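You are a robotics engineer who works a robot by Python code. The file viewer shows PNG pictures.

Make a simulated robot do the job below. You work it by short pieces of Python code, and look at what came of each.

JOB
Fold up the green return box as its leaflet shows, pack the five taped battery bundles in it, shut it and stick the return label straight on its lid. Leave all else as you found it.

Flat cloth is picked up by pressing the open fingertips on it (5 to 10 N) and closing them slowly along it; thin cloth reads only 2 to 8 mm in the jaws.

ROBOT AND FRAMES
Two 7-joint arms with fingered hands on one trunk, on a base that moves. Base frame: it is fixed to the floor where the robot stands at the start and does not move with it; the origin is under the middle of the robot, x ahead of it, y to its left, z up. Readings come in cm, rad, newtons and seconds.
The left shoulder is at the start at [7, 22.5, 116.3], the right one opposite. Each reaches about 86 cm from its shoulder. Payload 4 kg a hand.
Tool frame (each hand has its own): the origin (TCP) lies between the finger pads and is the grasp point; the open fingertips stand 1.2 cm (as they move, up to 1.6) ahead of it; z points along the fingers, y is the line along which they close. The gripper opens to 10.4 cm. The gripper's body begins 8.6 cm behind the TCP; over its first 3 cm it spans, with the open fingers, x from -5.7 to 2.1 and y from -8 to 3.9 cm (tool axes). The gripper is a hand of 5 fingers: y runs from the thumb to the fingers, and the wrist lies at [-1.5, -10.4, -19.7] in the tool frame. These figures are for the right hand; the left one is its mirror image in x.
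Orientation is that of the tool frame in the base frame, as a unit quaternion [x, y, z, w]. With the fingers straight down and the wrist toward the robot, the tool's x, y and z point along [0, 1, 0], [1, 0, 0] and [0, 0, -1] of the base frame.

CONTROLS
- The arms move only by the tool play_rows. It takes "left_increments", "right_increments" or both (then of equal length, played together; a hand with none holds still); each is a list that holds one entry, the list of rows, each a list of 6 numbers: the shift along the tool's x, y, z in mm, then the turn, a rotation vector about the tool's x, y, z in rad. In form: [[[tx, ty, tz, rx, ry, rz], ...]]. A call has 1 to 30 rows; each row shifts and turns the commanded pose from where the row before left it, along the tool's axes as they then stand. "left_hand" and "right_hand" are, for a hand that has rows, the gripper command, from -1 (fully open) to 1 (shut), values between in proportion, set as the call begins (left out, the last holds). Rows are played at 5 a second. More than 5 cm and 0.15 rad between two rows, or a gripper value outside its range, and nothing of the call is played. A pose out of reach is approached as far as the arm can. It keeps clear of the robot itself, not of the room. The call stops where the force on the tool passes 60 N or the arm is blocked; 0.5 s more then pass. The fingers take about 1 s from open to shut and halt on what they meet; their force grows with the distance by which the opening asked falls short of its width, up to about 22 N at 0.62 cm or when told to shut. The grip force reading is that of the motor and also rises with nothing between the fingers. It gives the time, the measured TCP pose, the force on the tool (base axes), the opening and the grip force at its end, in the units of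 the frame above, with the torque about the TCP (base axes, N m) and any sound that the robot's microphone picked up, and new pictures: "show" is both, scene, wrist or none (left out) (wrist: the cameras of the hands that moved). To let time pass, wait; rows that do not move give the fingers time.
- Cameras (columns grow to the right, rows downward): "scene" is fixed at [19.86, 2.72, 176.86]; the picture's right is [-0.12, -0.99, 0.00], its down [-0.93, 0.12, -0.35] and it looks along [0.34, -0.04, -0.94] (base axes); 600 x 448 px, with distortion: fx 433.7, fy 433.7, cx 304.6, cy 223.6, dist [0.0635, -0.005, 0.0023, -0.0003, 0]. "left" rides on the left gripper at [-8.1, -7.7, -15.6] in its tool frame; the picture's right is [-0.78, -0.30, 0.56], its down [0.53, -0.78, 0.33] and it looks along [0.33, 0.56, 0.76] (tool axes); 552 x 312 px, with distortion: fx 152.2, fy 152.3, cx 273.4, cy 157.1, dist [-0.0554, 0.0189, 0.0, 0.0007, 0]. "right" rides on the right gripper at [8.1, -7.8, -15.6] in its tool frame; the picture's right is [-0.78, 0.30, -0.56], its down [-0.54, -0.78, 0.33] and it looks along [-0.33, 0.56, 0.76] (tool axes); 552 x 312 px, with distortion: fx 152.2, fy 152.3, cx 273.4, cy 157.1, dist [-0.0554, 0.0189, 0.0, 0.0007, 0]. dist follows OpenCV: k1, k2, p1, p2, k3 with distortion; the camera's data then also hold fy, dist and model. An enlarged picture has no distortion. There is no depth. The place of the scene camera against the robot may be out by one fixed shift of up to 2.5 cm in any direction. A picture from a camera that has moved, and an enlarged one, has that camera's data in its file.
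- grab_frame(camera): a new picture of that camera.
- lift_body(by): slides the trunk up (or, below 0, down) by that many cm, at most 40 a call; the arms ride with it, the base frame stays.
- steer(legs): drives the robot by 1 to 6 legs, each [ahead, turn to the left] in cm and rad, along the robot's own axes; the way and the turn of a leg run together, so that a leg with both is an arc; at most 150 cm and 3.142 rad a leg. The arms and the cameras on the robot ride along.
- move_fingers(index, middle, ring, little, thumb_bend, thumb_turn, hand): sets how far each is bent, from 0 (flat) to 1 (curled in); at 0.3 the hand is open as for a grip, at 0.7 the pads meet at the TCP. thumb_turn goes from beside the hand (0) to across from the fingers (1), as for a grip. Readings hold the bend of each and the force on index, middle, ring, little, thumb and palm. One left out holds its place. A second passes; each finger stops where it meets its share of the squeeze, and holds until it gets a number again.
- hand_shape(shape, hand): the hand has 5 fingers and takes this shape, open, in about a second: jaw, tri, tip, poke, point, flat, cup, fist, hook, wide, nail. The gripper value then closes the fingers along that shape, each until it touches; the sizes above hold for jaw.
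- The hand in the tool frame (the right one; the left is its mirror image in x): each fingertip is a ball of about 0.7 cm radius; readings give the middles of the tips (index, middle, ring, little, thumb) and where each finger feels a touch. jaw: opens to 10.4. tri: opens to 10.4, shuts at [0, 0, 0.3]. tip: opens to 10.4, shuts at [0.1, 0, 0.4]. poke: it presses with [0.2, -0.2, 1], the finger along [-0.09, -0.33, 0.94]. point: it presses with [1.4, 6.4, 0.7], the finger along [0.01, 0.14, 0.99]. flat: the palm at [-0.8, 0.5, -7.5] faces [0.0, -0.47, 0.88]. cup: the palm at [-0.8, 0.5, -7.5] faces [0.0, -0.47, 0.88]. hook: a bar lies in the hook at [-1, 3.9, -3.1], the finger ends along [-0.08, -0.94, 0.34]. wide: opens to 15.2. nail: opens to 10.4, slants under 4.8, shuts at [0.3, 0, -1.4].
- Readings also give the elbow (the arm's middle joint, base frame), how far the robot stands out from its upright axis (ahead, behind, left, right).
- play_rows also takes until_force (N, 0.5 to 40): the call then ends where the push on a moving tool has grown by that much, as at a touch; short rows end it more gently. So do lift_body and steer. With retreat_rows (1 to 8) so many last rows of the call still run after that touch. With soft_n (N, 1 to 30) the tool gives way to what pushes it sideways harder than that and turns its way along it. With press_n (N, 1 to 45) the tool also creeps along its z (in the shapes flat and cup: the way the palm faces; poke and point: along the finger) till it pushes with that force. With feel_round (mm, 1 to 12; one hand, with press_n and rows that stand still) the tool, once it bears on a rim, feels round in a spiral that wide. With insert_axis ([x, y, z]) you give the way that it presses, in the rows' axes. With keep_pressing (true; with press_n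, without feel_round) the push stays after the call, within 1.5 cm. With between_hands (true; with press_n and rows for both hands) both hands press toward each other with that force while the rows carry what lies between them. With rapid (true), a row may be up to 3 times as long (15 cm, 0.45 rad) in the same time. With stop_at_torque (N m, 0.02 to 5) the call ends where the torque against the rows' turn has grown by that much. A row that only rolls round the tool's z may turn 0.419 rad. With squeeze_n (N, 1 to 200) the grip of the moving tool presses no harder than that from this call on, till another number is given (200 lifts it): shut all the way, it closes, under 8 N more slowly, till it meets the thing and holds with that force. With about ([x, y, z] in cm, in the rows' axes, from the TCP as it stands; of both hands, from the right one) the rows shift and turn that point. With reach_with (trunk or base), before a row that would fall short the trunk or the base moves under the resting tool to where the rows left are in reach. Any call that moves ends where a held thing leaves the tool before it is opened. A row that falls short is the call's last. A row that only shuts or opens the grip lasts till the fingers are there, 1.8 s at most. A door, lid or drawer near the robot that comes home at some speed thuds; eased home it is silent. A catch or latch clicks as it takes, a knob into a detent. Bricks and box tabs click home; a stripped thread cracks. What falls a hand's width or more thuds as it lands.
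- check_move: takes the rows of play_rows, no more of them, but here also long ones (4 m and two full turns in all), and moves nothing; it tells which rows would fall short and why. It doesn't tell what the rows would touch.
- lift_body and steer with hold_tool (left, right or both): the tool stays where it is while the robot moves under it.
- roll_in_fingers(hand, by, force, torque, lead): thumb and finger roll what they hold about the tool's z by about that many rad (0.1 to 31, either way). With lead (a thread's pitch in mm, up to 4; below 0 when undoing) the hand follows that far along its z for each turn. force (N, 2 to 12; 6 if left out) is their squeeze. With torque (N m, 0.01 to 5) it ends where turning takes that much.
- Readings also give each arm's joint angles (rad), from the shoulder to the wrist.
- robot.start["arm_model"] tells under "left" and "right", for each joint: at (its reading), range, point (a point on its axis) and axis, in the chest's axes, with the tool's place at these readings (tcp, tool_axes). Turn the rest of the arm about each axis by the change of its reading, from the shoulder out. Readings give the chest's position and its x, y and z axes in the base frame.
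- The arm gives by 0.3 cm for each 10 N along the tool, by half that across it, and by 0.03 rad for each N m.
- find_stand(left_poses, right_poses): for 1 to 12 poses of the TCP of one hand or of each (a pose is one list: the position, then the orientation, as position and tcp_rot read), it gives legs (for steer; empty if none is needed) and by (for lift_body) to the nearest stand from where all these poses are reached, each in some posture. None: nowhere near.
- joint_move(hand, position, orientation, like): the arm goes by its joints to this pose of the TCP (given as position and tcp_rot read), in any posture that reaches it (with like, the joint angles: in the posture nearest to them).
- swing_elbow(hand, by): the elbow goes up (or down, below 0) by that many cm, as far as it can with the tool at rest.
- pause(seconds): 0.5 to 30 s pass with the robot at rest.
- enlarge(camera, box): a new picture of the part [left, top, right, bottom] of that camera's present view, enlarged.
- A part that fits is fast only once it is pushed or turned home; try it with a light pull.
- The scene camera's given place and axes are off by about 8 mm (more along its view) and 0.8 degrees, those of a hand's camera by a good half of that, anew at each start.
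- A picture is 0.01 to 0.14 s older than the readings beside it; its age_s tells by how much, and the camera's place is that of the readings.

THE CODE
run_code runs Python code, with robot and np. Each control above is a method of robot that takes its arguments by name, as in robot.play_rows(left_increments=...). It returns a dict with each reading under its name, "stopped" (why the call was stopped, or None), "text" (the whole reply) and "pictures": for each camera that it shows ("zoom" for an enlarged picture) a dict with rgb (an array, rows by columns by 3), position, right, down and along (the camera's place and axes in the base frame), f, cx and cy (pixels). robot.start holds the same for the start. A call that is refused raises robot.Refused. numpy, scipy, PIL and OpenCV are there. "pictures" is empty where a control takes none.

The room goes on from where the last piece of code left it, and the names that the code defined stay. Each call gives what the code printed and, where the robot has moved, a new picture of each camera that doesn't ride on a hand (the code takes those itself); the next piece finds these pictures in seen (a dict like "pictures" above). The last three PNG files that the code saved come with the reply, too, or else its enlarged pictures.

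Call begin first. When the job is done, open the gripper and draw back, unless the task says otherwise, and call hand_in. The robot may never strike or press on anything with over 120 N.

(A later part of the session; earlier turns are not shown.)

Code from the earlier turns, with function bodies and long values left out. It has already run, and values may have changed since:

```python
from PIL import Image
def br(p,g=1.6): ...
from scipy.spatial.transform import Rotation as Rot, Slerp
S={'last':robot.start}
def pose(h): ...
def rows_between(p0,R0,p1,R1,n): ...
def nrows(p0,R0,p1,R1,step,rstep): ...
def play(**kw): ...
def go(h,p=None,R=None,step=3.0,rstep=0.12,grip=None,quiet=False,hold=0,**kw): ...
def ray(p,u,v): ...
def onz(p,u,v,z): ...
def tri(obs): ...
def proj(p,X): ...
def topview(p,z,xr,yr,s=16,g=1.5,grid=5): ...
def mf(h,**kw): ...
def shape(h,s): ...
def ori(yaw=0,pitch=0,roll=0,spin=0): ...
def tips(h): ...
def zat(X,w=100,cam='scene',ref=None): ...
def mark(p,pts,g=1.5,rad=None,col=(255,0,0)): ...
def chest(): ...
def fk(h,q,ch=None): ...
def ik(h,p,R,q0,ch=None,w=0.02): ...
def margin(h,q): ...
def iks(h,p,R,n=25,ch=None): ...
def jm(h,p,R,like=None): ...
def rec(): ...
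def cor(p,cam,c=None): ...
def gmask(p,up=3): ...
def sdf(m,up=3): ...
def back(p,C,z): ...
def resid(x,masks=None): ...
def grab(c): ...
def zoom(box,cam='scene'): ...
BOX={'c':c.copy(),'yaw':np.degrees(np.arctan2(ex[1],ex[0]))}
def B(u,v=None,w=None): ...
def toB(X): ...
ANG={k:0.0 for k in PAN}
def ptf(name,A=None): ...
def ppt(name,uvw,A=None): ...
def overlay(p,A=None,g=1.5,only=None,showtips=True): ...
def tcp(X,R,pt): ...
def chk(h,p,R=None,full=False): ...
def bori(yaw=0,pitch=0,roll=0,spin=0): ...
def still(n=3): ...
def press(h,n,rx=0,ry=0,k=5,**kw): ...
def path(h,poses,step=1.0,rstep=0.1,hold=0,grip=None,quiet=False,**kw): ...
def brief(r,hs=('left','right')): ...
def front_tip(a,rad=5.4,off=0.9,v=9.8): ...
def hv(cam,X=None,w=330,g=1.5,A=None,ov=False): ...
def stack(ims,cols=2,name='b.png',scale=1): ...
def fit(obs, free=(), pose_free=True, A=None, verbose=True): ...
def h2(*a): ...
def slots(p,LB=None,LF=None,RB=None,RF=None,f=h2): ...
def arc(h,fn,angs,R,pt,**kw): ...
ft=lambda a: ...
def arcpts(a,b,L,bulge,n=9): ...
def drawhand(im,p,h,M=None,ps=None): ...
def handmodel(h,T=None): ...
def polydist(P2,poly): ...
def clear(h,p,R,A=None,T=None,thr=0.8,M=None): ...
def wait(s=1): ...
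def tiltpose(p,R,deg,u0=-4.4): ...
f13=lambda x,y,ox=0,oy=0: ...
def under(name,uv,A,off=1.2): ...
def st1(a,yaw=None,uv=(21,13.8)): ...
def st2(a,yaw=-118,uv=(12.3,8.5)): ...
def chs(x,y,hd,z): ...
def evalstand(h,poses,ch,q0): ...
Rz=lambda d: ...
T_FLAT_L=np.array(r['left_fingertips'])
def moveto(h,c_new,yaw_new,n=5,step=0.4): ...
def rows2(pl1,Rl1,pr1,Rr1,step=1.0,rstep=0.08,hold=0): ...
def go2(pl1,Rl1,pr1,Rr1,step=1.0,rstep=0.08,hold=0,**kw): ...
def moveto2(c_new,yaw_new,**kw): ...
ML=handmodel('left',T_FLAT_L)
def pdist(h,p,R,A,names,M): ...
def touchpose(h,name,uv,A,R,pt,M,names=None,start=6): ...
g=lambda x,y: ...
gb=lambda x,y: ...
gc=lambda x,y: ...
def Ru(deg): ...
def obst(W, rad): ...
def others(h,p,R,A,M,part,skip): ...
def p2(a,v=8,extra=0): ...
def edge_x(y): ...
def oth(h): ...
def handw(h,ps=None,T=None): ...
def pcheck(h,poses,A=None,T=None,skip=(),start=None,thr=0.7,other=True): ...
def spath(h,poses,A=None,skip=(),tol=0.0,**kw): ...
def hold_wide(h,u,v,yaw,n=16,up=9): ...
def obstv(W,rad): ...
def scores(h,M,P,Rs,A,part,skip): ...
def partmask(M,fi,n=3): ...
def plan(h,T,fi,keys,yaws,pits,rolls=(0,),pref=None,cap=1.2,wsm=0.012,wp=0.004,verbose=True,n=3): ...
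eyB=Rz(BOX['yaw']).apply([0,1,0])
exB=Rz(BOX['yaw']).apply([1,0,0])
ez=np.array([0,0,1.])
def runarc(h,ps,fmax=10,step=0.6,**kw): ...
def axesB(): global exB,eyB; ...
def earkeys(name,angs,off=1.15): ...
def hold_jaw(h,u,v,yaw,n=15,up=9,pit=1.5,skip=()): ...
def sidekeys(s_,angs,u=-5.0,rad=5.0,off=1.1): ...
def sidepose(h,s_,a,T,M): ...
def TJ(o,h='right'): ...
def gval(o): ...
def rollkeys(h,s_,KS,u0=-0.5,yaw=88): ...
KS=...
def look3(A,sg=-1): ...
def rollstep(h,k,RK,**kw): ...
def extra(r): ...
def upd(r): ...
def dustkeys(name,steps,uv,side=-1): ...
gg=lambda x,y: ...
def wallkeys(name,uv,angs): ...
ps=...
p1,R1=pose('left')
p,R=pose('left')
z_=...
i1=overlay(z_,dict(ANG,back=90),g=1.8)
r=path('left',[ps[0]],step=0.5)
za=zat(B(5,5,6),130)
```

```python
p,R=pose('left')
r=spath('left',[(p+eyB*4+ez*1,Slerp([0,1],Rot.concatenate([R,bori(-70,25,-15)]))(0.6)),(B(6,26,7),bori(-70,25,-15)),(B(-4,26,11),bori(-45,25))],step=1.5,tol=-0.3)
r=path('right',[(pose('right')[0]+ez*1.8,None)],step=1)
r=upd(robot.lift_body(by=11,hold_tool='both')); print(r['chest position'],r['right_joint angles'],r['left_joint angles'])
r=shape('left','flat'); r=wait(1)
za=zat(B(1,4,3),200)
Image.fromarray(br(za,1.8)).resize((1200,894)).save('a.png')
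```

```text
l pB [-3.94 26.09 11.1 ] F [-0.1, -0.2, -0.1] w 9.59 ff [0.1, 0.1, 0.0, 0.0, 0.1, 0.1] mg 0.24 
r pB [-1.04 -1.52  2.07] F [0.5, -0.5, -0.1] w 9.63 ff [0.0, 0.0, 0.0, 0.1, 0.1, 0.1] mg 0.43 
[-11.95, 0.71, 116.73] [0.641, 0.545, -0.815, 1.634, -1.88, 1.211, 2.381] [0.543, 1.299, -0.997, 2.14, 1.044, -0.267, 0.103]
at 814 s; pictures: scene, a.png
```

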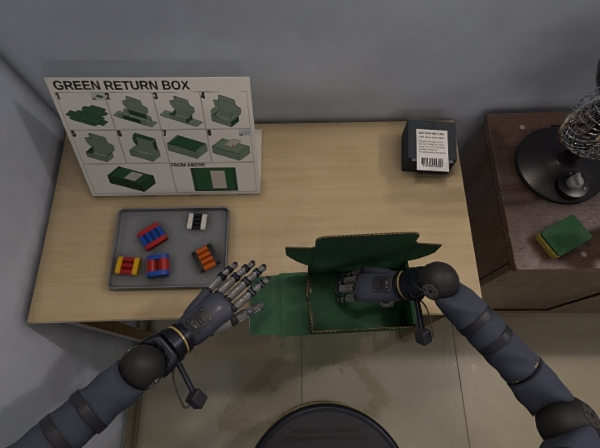

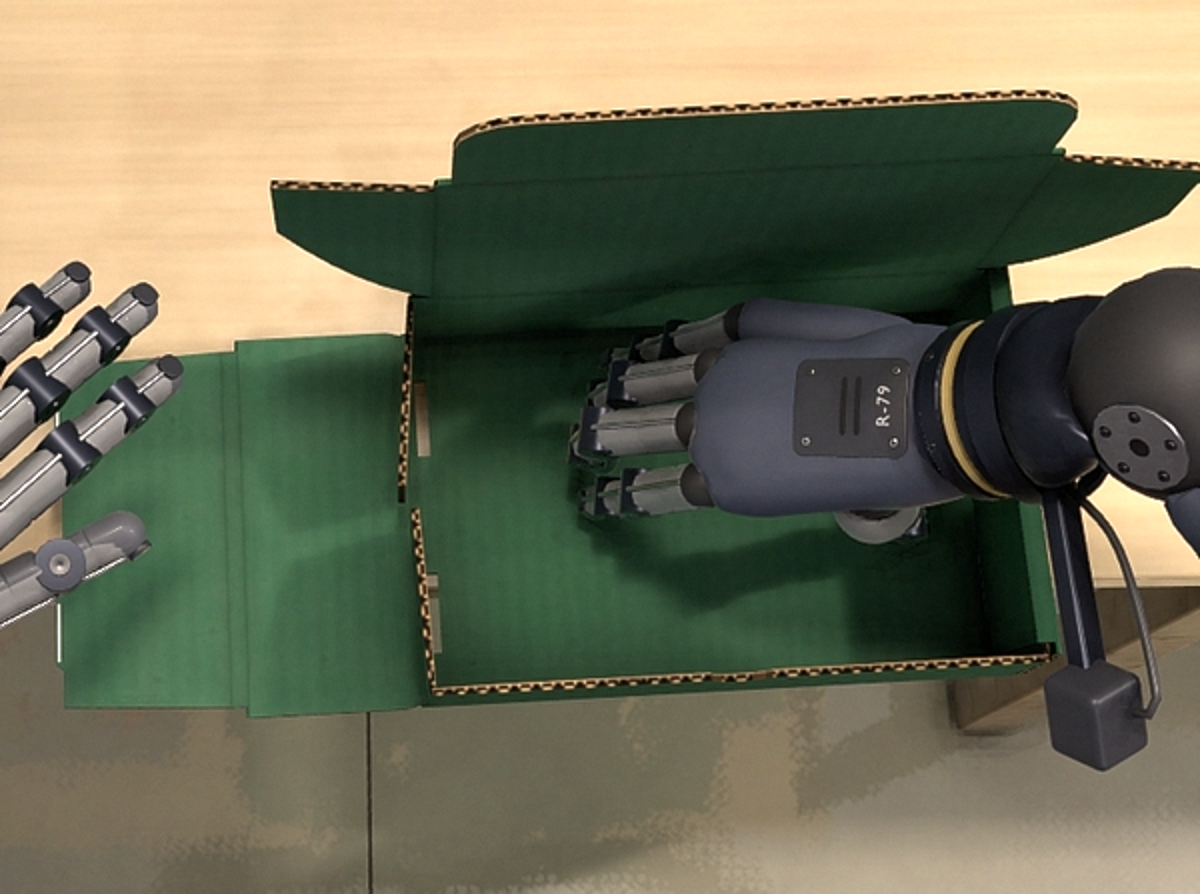

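```python
ANG.update(back=91,lid=-2,dL=-10,ebL=85)
fit(slots(za,LB=((420,381),(424,456)),LF=((432,574),(436,653)))+[(za,'soL',(7.25,17.8),h2(236,340)),(za,'soL',(-7.25,17.8),h2(247,717)),(za,'siL',(-6.55,24.75),h2(65,708)),(za,'front',(-13.5,-10.95),h2(1047,657)),(za,'front',(-13.5,10.95),h2(436,690)),(za,'back',(13.55,10.9),h2(412,299)),(za,'lid',(27.8,10.05),h2(436,183)),(za,'lid',(27.8,-10.05),h2(1064,153))],free=['back','front','lid'])
axesB()
r=hold_jaw('right',-0.7,-0.5,82,n=16,up=1.5)
ps=[]
for a in [0,10,22,35,48,60,72,83,91]:
    p,R,d,A=sidepose('left','L',a,T_FLAT_L,ML); ps.append((p,R))
    w={k:v for k,v in clear('left',p,R,A,T_FLAT_L,thr=0.6).items() if k[-3:] not in('soL','spL','siL')}
    if w: print(a,w)
print(evalstand('left',ps,chest(),S['last']['left_joint angles']))
p,R=ps[0]
r=spath('left',[(p-exB*5+ez*12+eyB*2,R),(p-exB*4.5-ez*0.6,R)],step=1.5)
r=path('left',[(p-ez*0.6,R)],step=0.6,until_force=4)
ok=runarc('left',ps[1:7],fmax=7,step=0.5)
za=zat(B(0,9,4),170)
stack([overlay(za,dict(ANG,soL=74),g=1.8),hv('left',B(-3,13,4),260),hv('right',B(0,11,4),170,g=2)],name='a.png',scale=1.3)
```

```text
box [ 37.47 -10.48  76.17] -3.65 {'back': np.float64(91.6), 'front': np.float64(90.1), 'lid': np.float64(-2.6)} res [ 0.4  0.7  0.5  0.3 -0.3  0.  -0.2 -0.5  1.7  0.8  2.1 -0.5  1.4 -0.7
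 -1.6  0.4 -1.6 -0.1  0.4 -0.1  1.5  0.5 -3.7 -0.1]
r pB [-0.69 -0.46  2.58] F [0.1, 0.1, -1.1] w 9.64 ff [0.1, 0.1, 0.1, 0.0, 0.1, 0.1] mg 0.62 
right [36.79, -10.97, 77.3] [-3.1, -4.7, 16.0] [0.0, 8.8, 0.1, 0.0, 6.5, 0.1] None
91 {'idx-efL': 0.1}
[0.52 0.48 0.43 0.39 0.36 0.33 0.31 0.3  0.3 ]
l pB [-16.98  20.09   5.01] F [-0.1, 0.4, 0.0] w 9.59 ff [0.1, 0.0, 0.0, 0.1, 0.0, 0.0] mg 0.02 
  left hand out of reach, approached as far as the arm can row 12 (row 12: the arm would meet the robot's body; short by 0.5 cm and 0.017 rad)
Traceback (most recent call last):
  File "code96", line 13, in <module>
    r=spath('left',[(p-exB*5+ez*12+eyB*2,R),(p-exB*4.5-ez*0.6,R)],step=1.5)
  File "code62", line 25, in spath
    if any('out of reach' in k for k in r): raise RuntimeError('short')
                                            ^^^^^^^^^^^^^^^^^^^^^^^^^^^
RuntimeError: short
at 826 s; pictures: scene
```

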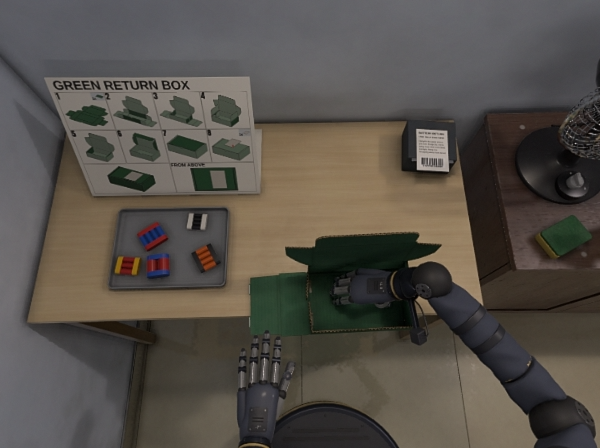

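```python
def chkpath(h,poses,step=2.0):
    p0,R0=pose(h); rows=[]
    for p,R in poses:
        R=R0 if R is None else R; p=np.array(p,float); rows+=rows_between(p0,R0,p,R,max(1,min(4,nrows(p0,R0,p,R,step,0.15)))); p0,R0=p,R
    t=robot.check_move(**{h+'_increments':[rows[:30]]})['text']; return '|'.join(l for l in t.split('\n') if 'fingertips' not in l)
print(S['last']['left_joint angles'],S['last']['left_elbow'],toB(tips('left')[1]))
way=[(p-exB*3.6+ez*6+eyB*2,R),(p-exB*3.8-ez*0.6,R),(p-ez*0.6,R)]
print(pcheck('left',way[:2])); print(chkpath('left',way+ps[1:]))
```

```text
[-0.508, 0.52, -0.653, 2.491, -0.738, -1.028, 0.911] [-13.96, 39.16, 90.49] [-8.07 20.41 11.17]
{'mid-siL': 0.7}
every row is in reach
at 828 s; pictures: scene
```

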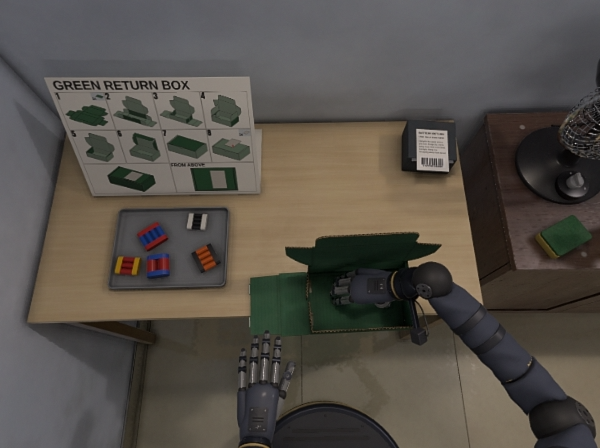

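```python
way=[(p-exB*4.0+ez*6+eyB*2,R),(p-exB*4.2-ez*0.6,R)]
r=spath('left',way,step=1.5)
r=path('left',[(p-ez*0.6,R)],step=0.6,until_force=4)
ok=runarc('left',ps[1:7],fmax=7,step=0.5)
za=zat(B(0,9,4),170)
stack([overlay(za,dict(ANG,soL=74),g=1.8),hv('left',B(-3,13,4),260),hv('right',B(0,11,4),170,g=2)],name='a.png',scale=1.3)
```

```text
l pB [-17.91  17.29  -8.27] F [0.5, -0.3, -0.5] w 9.59 ff [0.0, 0.0, 0.0, 0.0, 0.1, 0.0] mg 0.50 
l pB [-13.72  17.41  -8.48] F [-0.1, 0.5, -0.4] w 9.59 ff [0.0, 0.0, 0.0, 0.0, 0.0, 0.1] mg 0.54 
0 [-0.5, 0.2, -0.8] [0.1, 0.9, 0.0, 0.0, 0.0, 0.0] 
1 [-0.9, -0.2, -2.3] [0.0, 2.0, 0.0, 0.1, 0.0, 0.0] 
2 [-2.1, 1.3, -3.1] [3.4, 0.0, 0.0, 0.1, 0.1, 0.0] 
3 [-0.2, 2.1, -0.9] [1.8, 0.0, 0.1, 0.1, 0.0, 0.1] 
4 [-0.2, 1.2, -0.8] [1.9, 0.0, 0.1, 0.0, 0.0, 0.0] 
5 [-0.2, 1.6, 0.3] [1.2, 0.1, 0.1, 0.0, 0.0, 0.0]
at 846 s; pictures: scene, a.png
```

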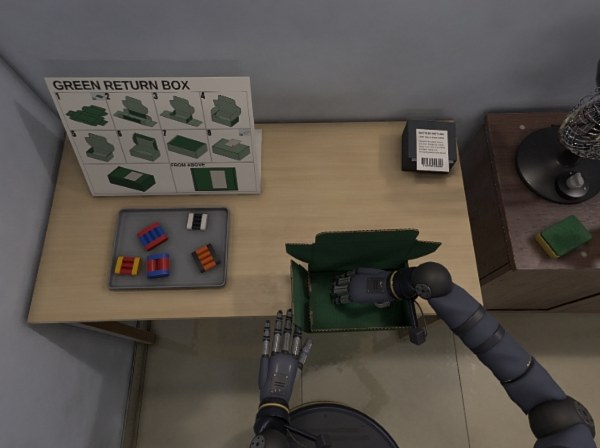

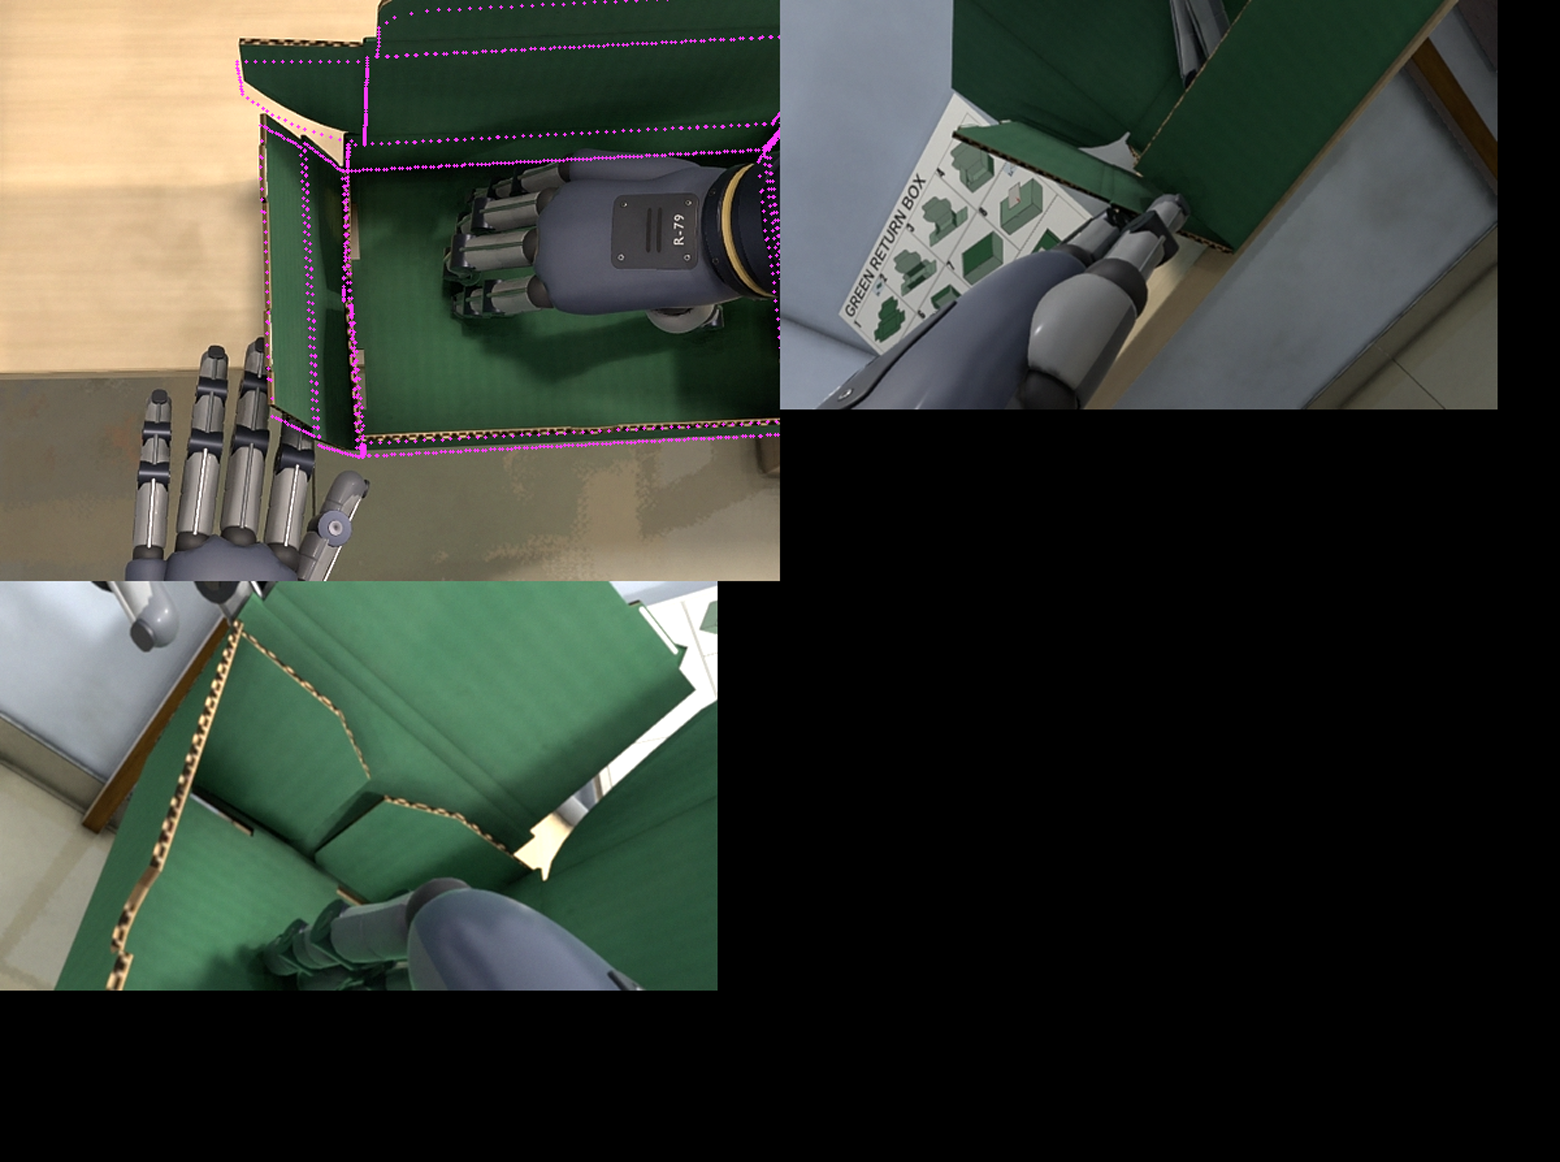

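```python
BOX['c']=BOX['c']+exB*0.2
ok=runarc('left',ps[7:],fmax=7,step=0.4)
r=path('left',[ps[6],ps[5],ps[4],(ps[4][0]+eyB*6-exB*2+ez*1,None)],step=0.8)
ANG.update(soL=61)
r=spath('left',[(B(-11,30,4),bori(-45,24))],step=1.5)
r=shape('left','jaw'); r=play(left_increments=still(4),left_hand=gval(5.7))
r=path('right',[(pose('right')[0]+ez*7.8-exB*0.5,None)],step=1.5)
r=hold_jaw('right',-0.9,-10.2,84,n=12,up=7.5,pit=-1.0,skip=('table',))
RKL=rollkeys('left','L',KS)
for p,R,o,A,T in RKL[:3]:
    W,rr=handw('left',(p,R),T); print({k:v for k,v in clear('left',p,R,A,T,thr=0.4).items() if 'siL' not in k},round(obstv(W,rr).min(),1))
p,R=RKL[0][:2]
way=[(p-exB*6+eyB*2.5-ez*0.5,bori(-70,30)),(p+eyB*1.2-ez*0.5,R)]
print(pcheck('left',way),chkpath('left',way+[x[:2] for x in RKL]))
za=zat(B(0,9,4),170)
stack([overlay(za,g=1.8)],cols=1,name='a.png',scale=1.5)
```

```text
0 [-1.8, 0.7, 0.4] [1.2, 0.0, 0.0, 0.0, 0.0, 0.1] 
1 [0.0, 2.7, -0.3] [2.1, 0.0, 0.0, 0.1, 0.0, 0.0] 
l pB [-14.07  25.07  -1.77] F [0.3, 0.4, -0.3] w 0.0 ff [0.1, 0.0, 0.0, 0.0, 0.0, 0.1] mg 0.24 
l pB [-10.99  29.93   3.84] F [0.5, -0.5, 0.1] w 0.0 ff [0.0, 0.0, 0.1, 0.0, 0.0, 0.1] mg 0.34 
r pB [-1.44 -0.44  7.97] F [-0.7, -1.2, 0.3] w 10.15 ff [0.0, 0.0, 0.1, 0.0, 0.0, 0.0] mg 0.51 
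  clearance {'thumb-spR': 0.2, 'thumb-siR': 0.4, 'thumb-soR': 0.4}
r pB [ -0.94 -10.2    2.58] F [-0.6, 0.5, 0.0] w 10.15 ff [0.0, 0.0, 0.0, 0.1, 0.0, 0.0] mg 0.71 
right [36.27, -20.44, 77.28] [-0.7, -2.3, 12.0] [0.0, 11.9, 0.1, 0.1, 0.1, 0.1] None
{} 4.9
{} 6.8
{} 7.0
{} every row is in reach
at 866 s; pictures: scene, a.png
```

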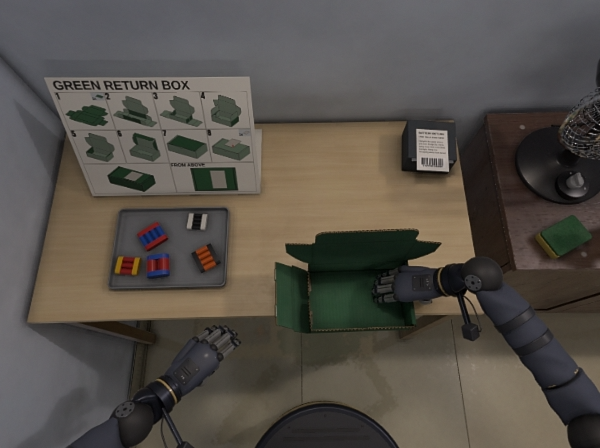

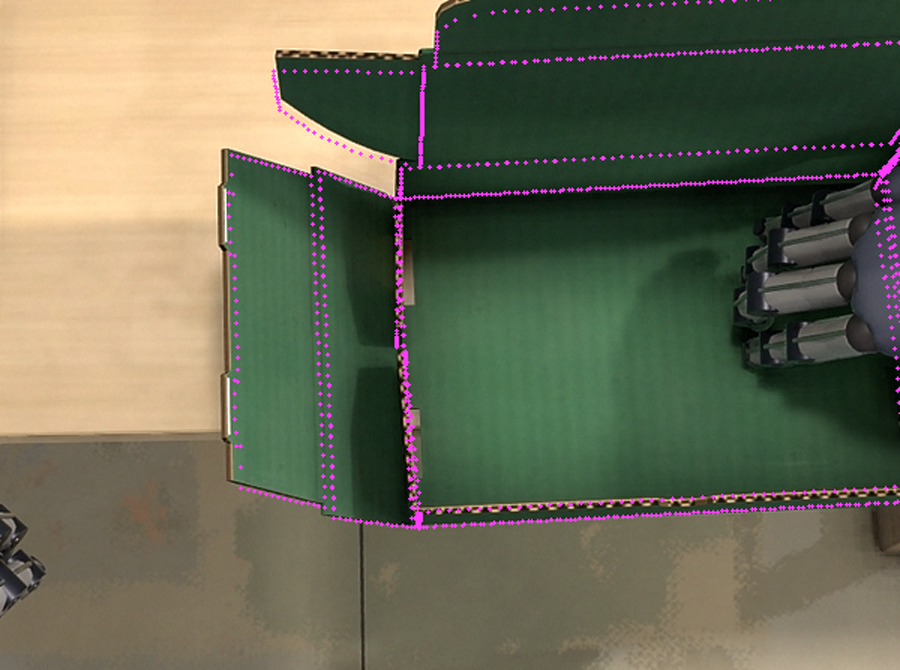

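```python
ANG.update(back=90,soL=60)
r=spath('left',way,step=1.5)
ok=runarc('left',[x[:2] for x in RKL[0:7]],fmax=7,step=0.5)
look3(RKL[6][3],sg=1);
```

```text
clearance {'mid-siL': 0.5}
l pB [-1.46 23.05  6.92] F [0.4, 0.3, 0.0] w 5.74 ff [0.0, 0.1, 0.1, 0.1, 0.0, 0.0] mg 1.00 
0 [-0.5, -0.6, 0.6] [0.1, 0.1, 0.0, 0.0, 0.1, 0.0] 
1 [0.6, 0.3, 0.4] [0.0, 0.6, 0.0, 0.1, 0.1, 0.0] 
2 [1.0, 2.0, 0.6] [2.1, 0.1, 0.1, 0.1, 0.1, 0.1] 
3 [-0.8, 0.9, 1.3] [1.7, 0.0, 0.0, 0.1, 0.0, 0.1] 
4 [0.2, 1.1, 2.2] [0.1, 2.0, 0.0, 0.1, 0.0, 0.0] 
5 [0.5, 0.3, 0.5] [0.0, 1.7, 0.0, 0.0, 0.1, 0.0] 
6 [-0.2, -0.1, 1.4] [0.0, 1.6, 0.0, 0.0, 0.0, 0.0]
at 880 s; pictures: scene, a.png
```

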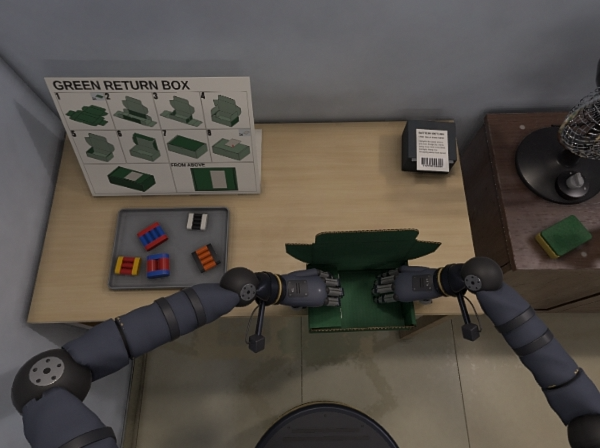

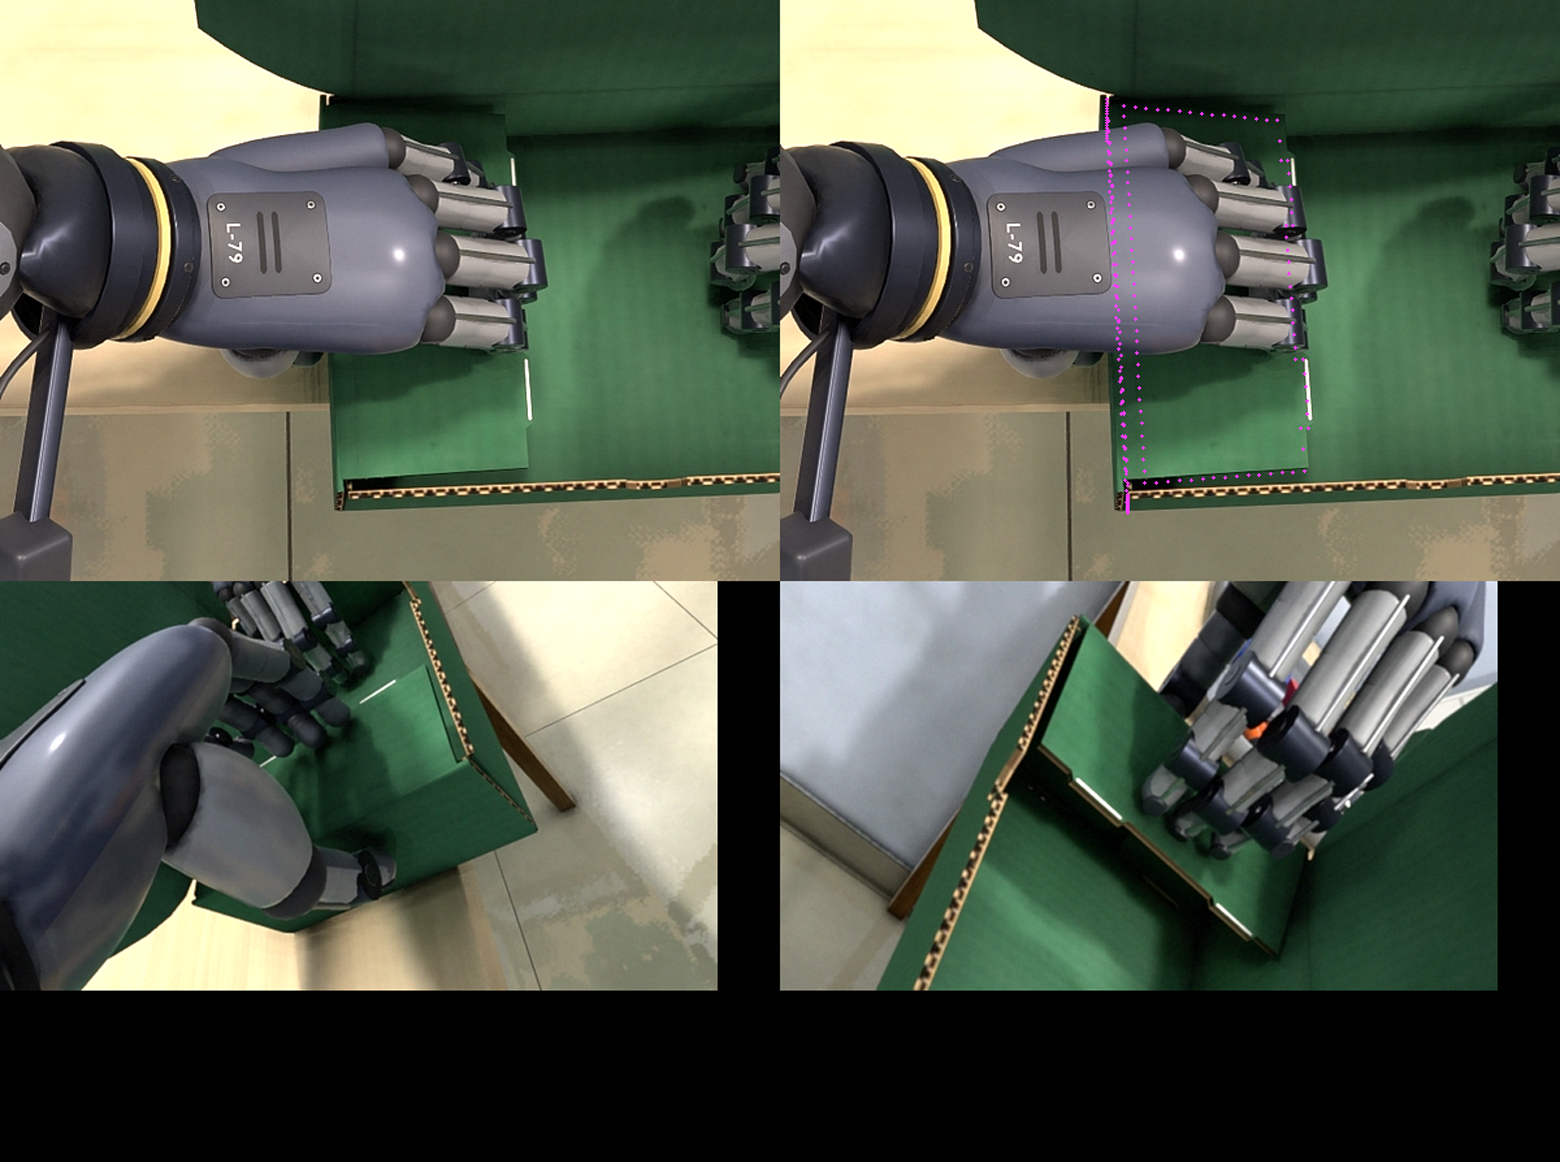

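```python
for k in [7,8,9,10]:
    r=rollstep('left',k,RKL,squeeze_n=10 if k<10 else 14)
    if r['stopped'] or max(r['left_finger forces'])>13: break
p,R=pose('left'); pb=toB(p)
r=path('left',[(B(pb[0],10.6,pb[2]),R)],step=0.1,grip=1,hold=6,squeeze_n=200); print(toB(tips('left'))[[0,1,4],1:].ravel())
p,R=pose('left')
for dp in [4,8]:
    if abs(toB(tips('left'))[0,1])>9.75: break
    r=path('left',[(p,R*Rot.from_rotvec([-np.radians(dp),0,0]))],step=0.1,rstep=0.02,hold=2); print(toB(tips('left'))[[0,1,4],1:].ravel())
look3(dict(ANG,soL=90,spL=90,siL=90),sg=1);
```

```text
7 w 4.49 [0.3, 0.8, 2.6] [0.1, 1.5, 0.1, 0.1, 1.0, 0.0] tip [6.67 4.78] th [12.48  4.05]  []
8 w 3.8 [0.6, 1.8, 4.2] [0.4, 1.4, 0.3, 0.0, 3.6, 0.0] tip [7.18 3.29] th [12.38  3.09]  []
9 w 3.08 [-0.1, 4.1, 4.4] [1.5, 1.1, 0.3, 0.0, 7.2, 0.1] tip [8.32 2.81] th [12.37  2.65]  []
10 w 2.45 [0.9, 3.4, 8.0] [4.4, 4.0, 0.0, 0.0, 12.3, 0.1] tip [8.77 2.58] th [12.25  2.68]  []
l pB [-1.62 10.68  2.96] F [0.58, 4.93, 8.28] w 2.12 ff [7.7, 5.4, 1.5, 0.0, 20.2, 0.0] mg 0.48 [[-0.53, 1.11, 0.41], [1.19, 1.17, 0.54], [2.82, 1.18, 0.1], None, [0.04, -1.14, 0.16]]
[ 9.15  2.72  8.98  2.69 12.36  2.66]
l pB [-1.58 10.79  2.84] F [1.26, 5.35, 7.75] w 2.1 ff [7.0, 4.9, 1.5, 0.3, 20.9, 0.1] mg 0.55 [[-0.55, 1.07, 0.42], [1.1, 1.17, 0.46], [2.82, 1.08, 0.17], [4.31, 0.81, -1.08], [0.01, -1.11, 0.18]]
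[ 9.25  2.7   9.18  2.6  12.38  2.57]
l pB [-1.63 10.85  2.78] F [1.74, 8.42, 6.79] w 2.06 ff [6.0, 4.0, 1.1, 0.6, 21.6, 0.0] mg 0.63 [[-0.48, 0.96, 0.26], [1.14, 0.95, 0.36], [2.69, 0.99, -0.01], [4.36, 0.99, -1.04], [0.01, -1.1, 0.22]]
[ 9.34  2.76  9.36  2.78 12.32  2.4 ]
at 889 s; pictures: scene, a.png
```

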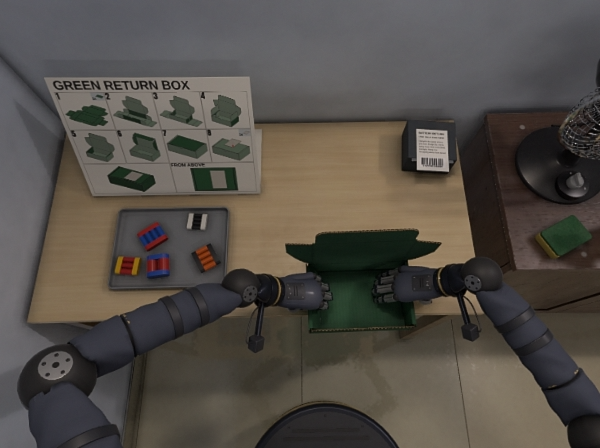

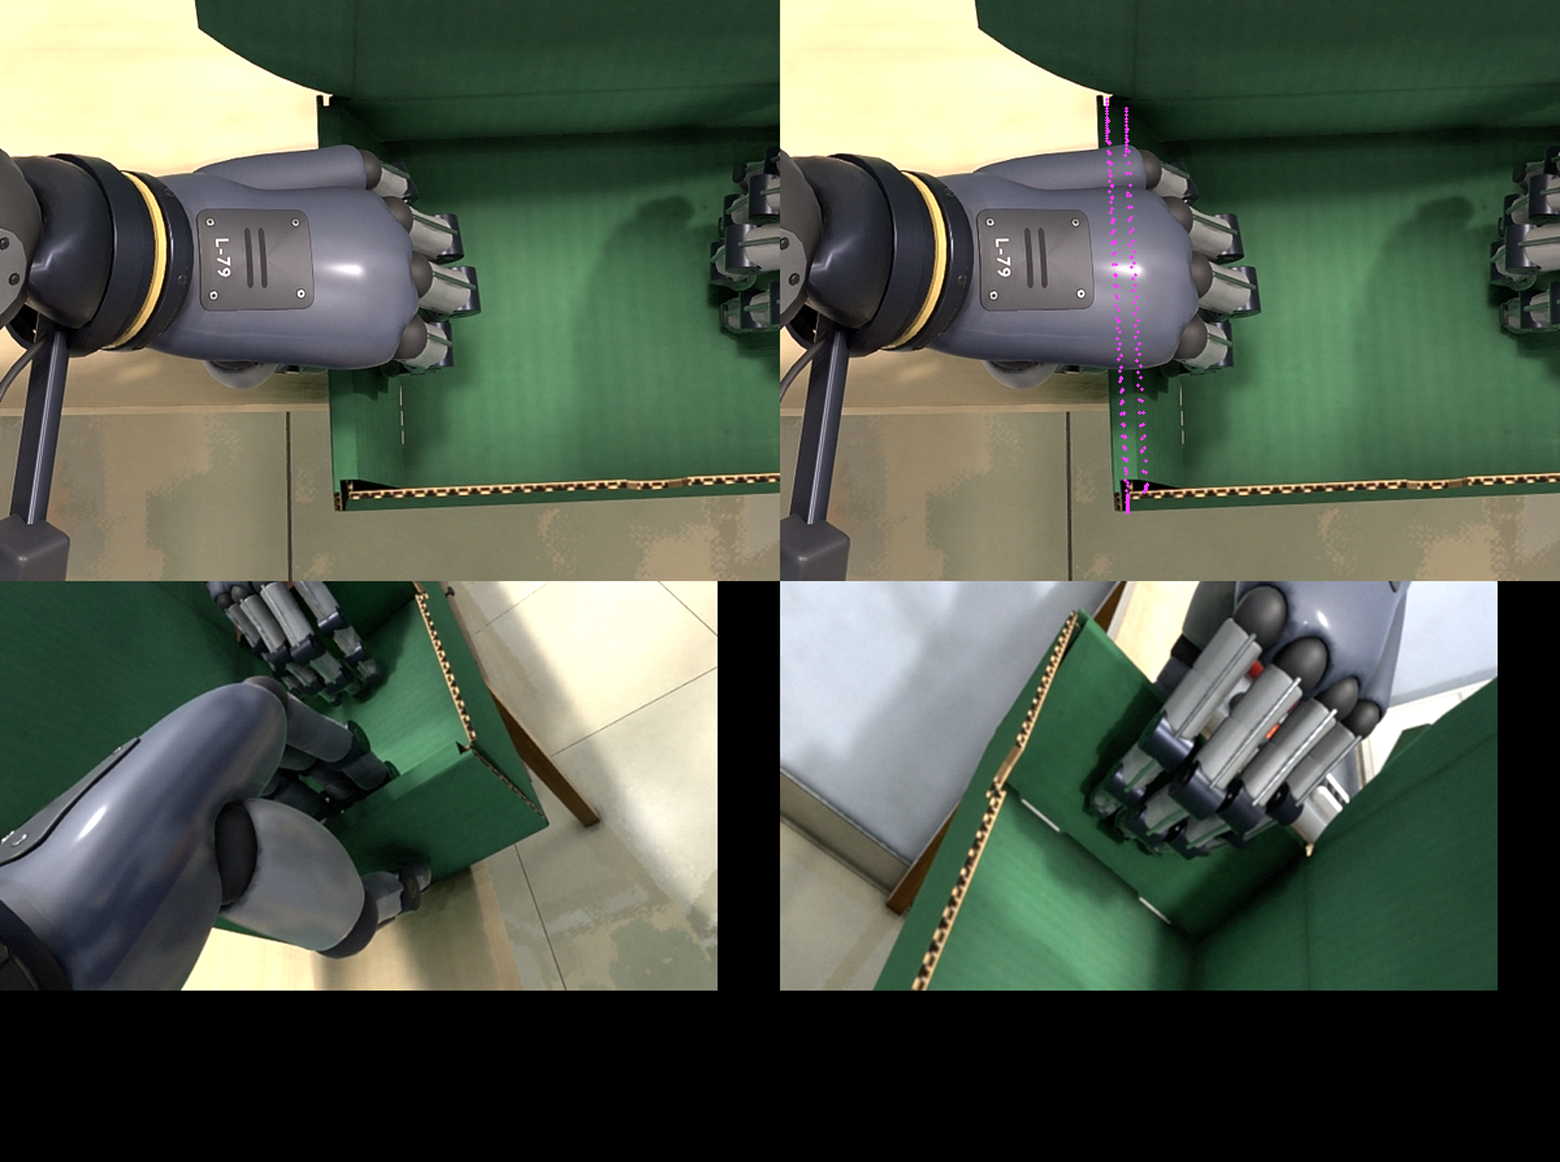

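```python
p,R=pose('left'); p_=p.copy()
for k in range(5):
    F=np.array(S['last'].get('left_mean force',S['last']['left_contact_force']))
    p_=p_+eyB*np.clip((F@eyB+3)*0.04,-0.2,0.3)+ez*np.clip((F[2]+1)*0.03,-0.15,0.22)
    r=path('left',[(p_,R)],step=0.15,hold=3); print(toB(tips('left'))[[0,1,4],1:].ravel())
    t_=toB(tips('left'))
    if t_[4,1]-t_[0,1]<2.2: break
look3(dict(ANG,soL=90,spL=90,siL=90),sg=1);
```

```text
l pB [-1.72 10.96  3.02] F [2.4, 3.26, 0.68] w 2.01 ff [6.2, 3.8, 1.4, 1.0, 17.3, 0.1] mg 0.64 [[-0.72, 0.98, 0.26], [1.11, 0.98, 0.23], [2.69, 1.04, 0.02], [4.26, 0.98, -1.06], [-0.1, -0.84, 0.2]]
[ 9.51  2.93  9.48  3.02 12.3   2.62]
l pB [-1.84 11.17  2.94] F [0.3, -1.45, -0.16] w 1.58 ff [7.0, 5.2, 2.0, 2.1, 15.6, 0.0] mg 0.64 [[-0.7, 0.78, 0.32], [1.09, 0.81, 0.29], [2.68, 0.9, -0.13], [4.19, 0.93, -1.21], [-0.08, -0.72, 0.19]]
[ 9.97  2.91  9.97  2.96 12.27  2.51]
l pB [-1.5  11.58  3.14] F [-0.92, 0.27, -0.07] w 1.12 ff [6.3, 5.5, 0.6, 1.9, 15.5, 0.0] mg 0.64 [[-0.65, 0.53, 0.17], [1.09, 0.57, 0.18], [2.69, 0.63, -0.27], [4.3, 0.85, -1.26], [-0.05, -0.6, 0.35]]
[10.69  3.09 10.59  3.01 12.64  2.76]
at 894 s; pictures: scene, a.png
```

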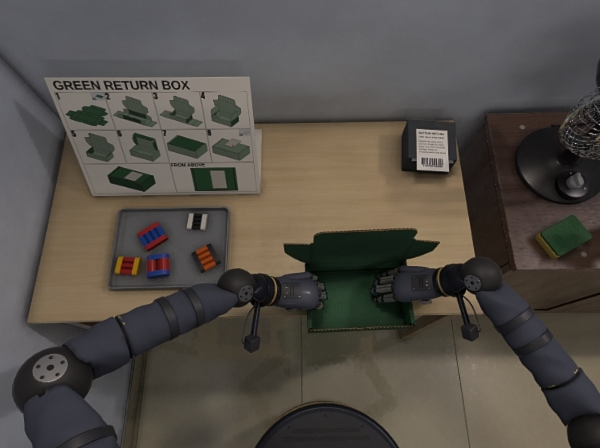

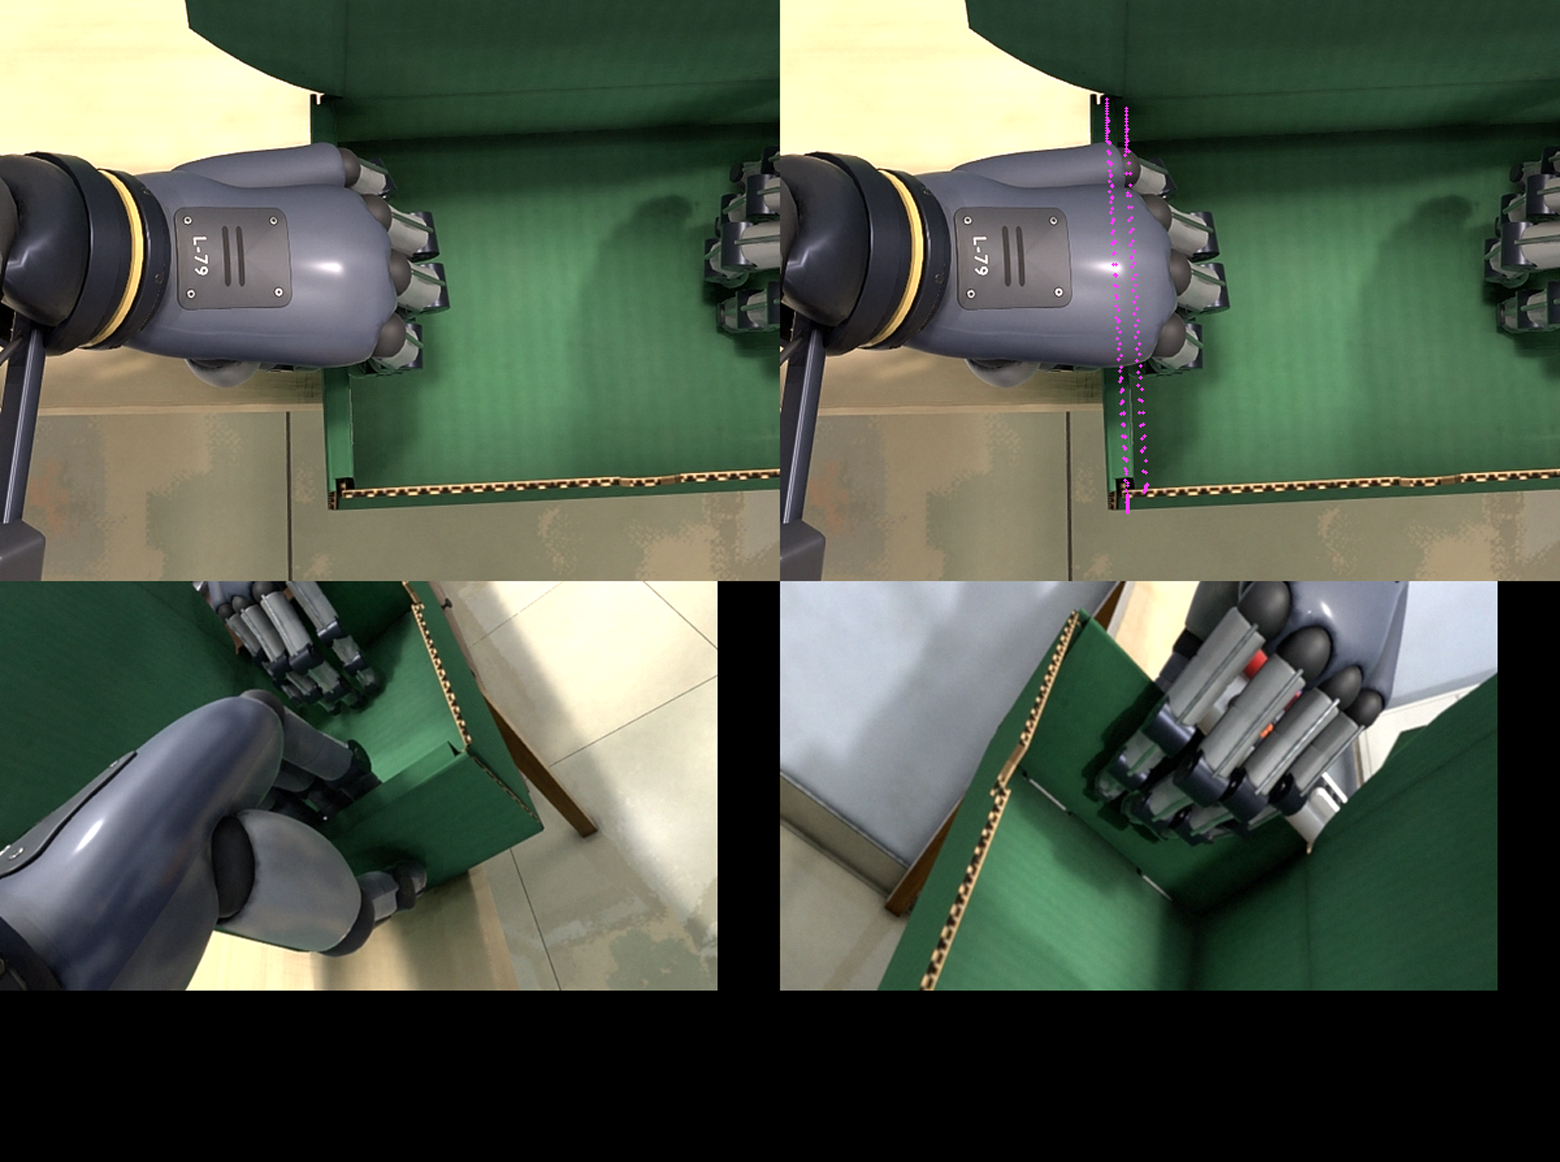

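```python
p,R=pose('left')
for pit in [5,1,-3,0]:
    r=path('left',[(p-ez*0.15,bori(-88,pit))],step=0.1,rstep=0.02,hold=1)
for o in [1.8,3.0]:
    r=play(left_increments=still(4),left_hand=gval(o)); brief(r,('left',))
if max(r['left_finger forces'])<0.5:
    r=path('left',[(pose('left')[0]+ez*7,None),(B(-3,18,11),bori(-60,10))],step=1.0,grip=gval(4))
za=zat(B(0,3,4),150)
stack([br(za,2),br(zat(B(0,10.6,2),110,'right'),2.6),br(zat(B(0,10.6,3),200,'left'),2),br(zat(B(-3.7,10.6,0.5),60),2.3)],name='a.png',scale=1.3)
```

```text
l pB [-1.46 11.44  3.26] F [-1.3, 1.6, 1.5] w 0.55 ff [7.1, 6.6, 0.0, 2.4, 17.5, 0.0] mg 0.55 [[-0.71, 0.27, 0.26], [1.13, 0.37, 0.31], None, [4.29, 0.72, -1.32], [-0.07, -0.56, 0.38]]
l pB [-1.46 11.47  3.22] F [0.1, -3.0, 4.1] w 0.59 ff [9.3, 8.8, 0.0, 2.4, 17.4, 0.1] mg 0.47 [[-0.68, 0.38, 0.27], [1.15, 0.45, 0.35], None, [4.32, 0.57, -1.29], [-0.12, -0.56, 0.31]]
SOUND: heard: click, click
l pB [-1.59 11.47  3.04] F [1.3, -4.3, 7.4] w 0.6 ff [10.1, 9.6, 0.0, 1.5, 17.5, 0.1] mg 0.40 [[-0.69, 0.38, 0.24], [1.03, 0.51, 0.27], None, [4.31, 0.51, -1.32], [-0.12, -0.58, 0.1]]
  heard click, click
l pB [-1.56 11.51  3.03] F [-0.5, -5.3, 7.4] w 0.65 ff [9.9, 9.6, 0.1, 2.4, 17.4, 0.0] mg 0.46 [[-0.67, 0.34, 0.3], [1.03, 0.47, 0.31], None, [4.2, 0.61, -1.19], [-0.05, -0.52, 0.31]]
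l pB [-1.56 11.45  3.03] F [-0.52, -0.37, 0.2] w 1.81 ff [0.1, 0.0, 0.1, 0.0, 0.1, 0.0] mg 0.46 
l pB [-1.55 11.46  3.03] F [-0.1, 0.05, -0.21] w 2.87 ff [0.0, 0.0, 0.0, 0.0, 0.0, 0.0] mg 0.46 
l pB [-2.93 18.29 10.55] F [-0.4, 0.5, -0.6] w 3.78 ff [0.0, 0.0, 0.0, 0.0, 0.0, 0.0] mg 0.33
at 909 s; pictures: scene, a.png
```

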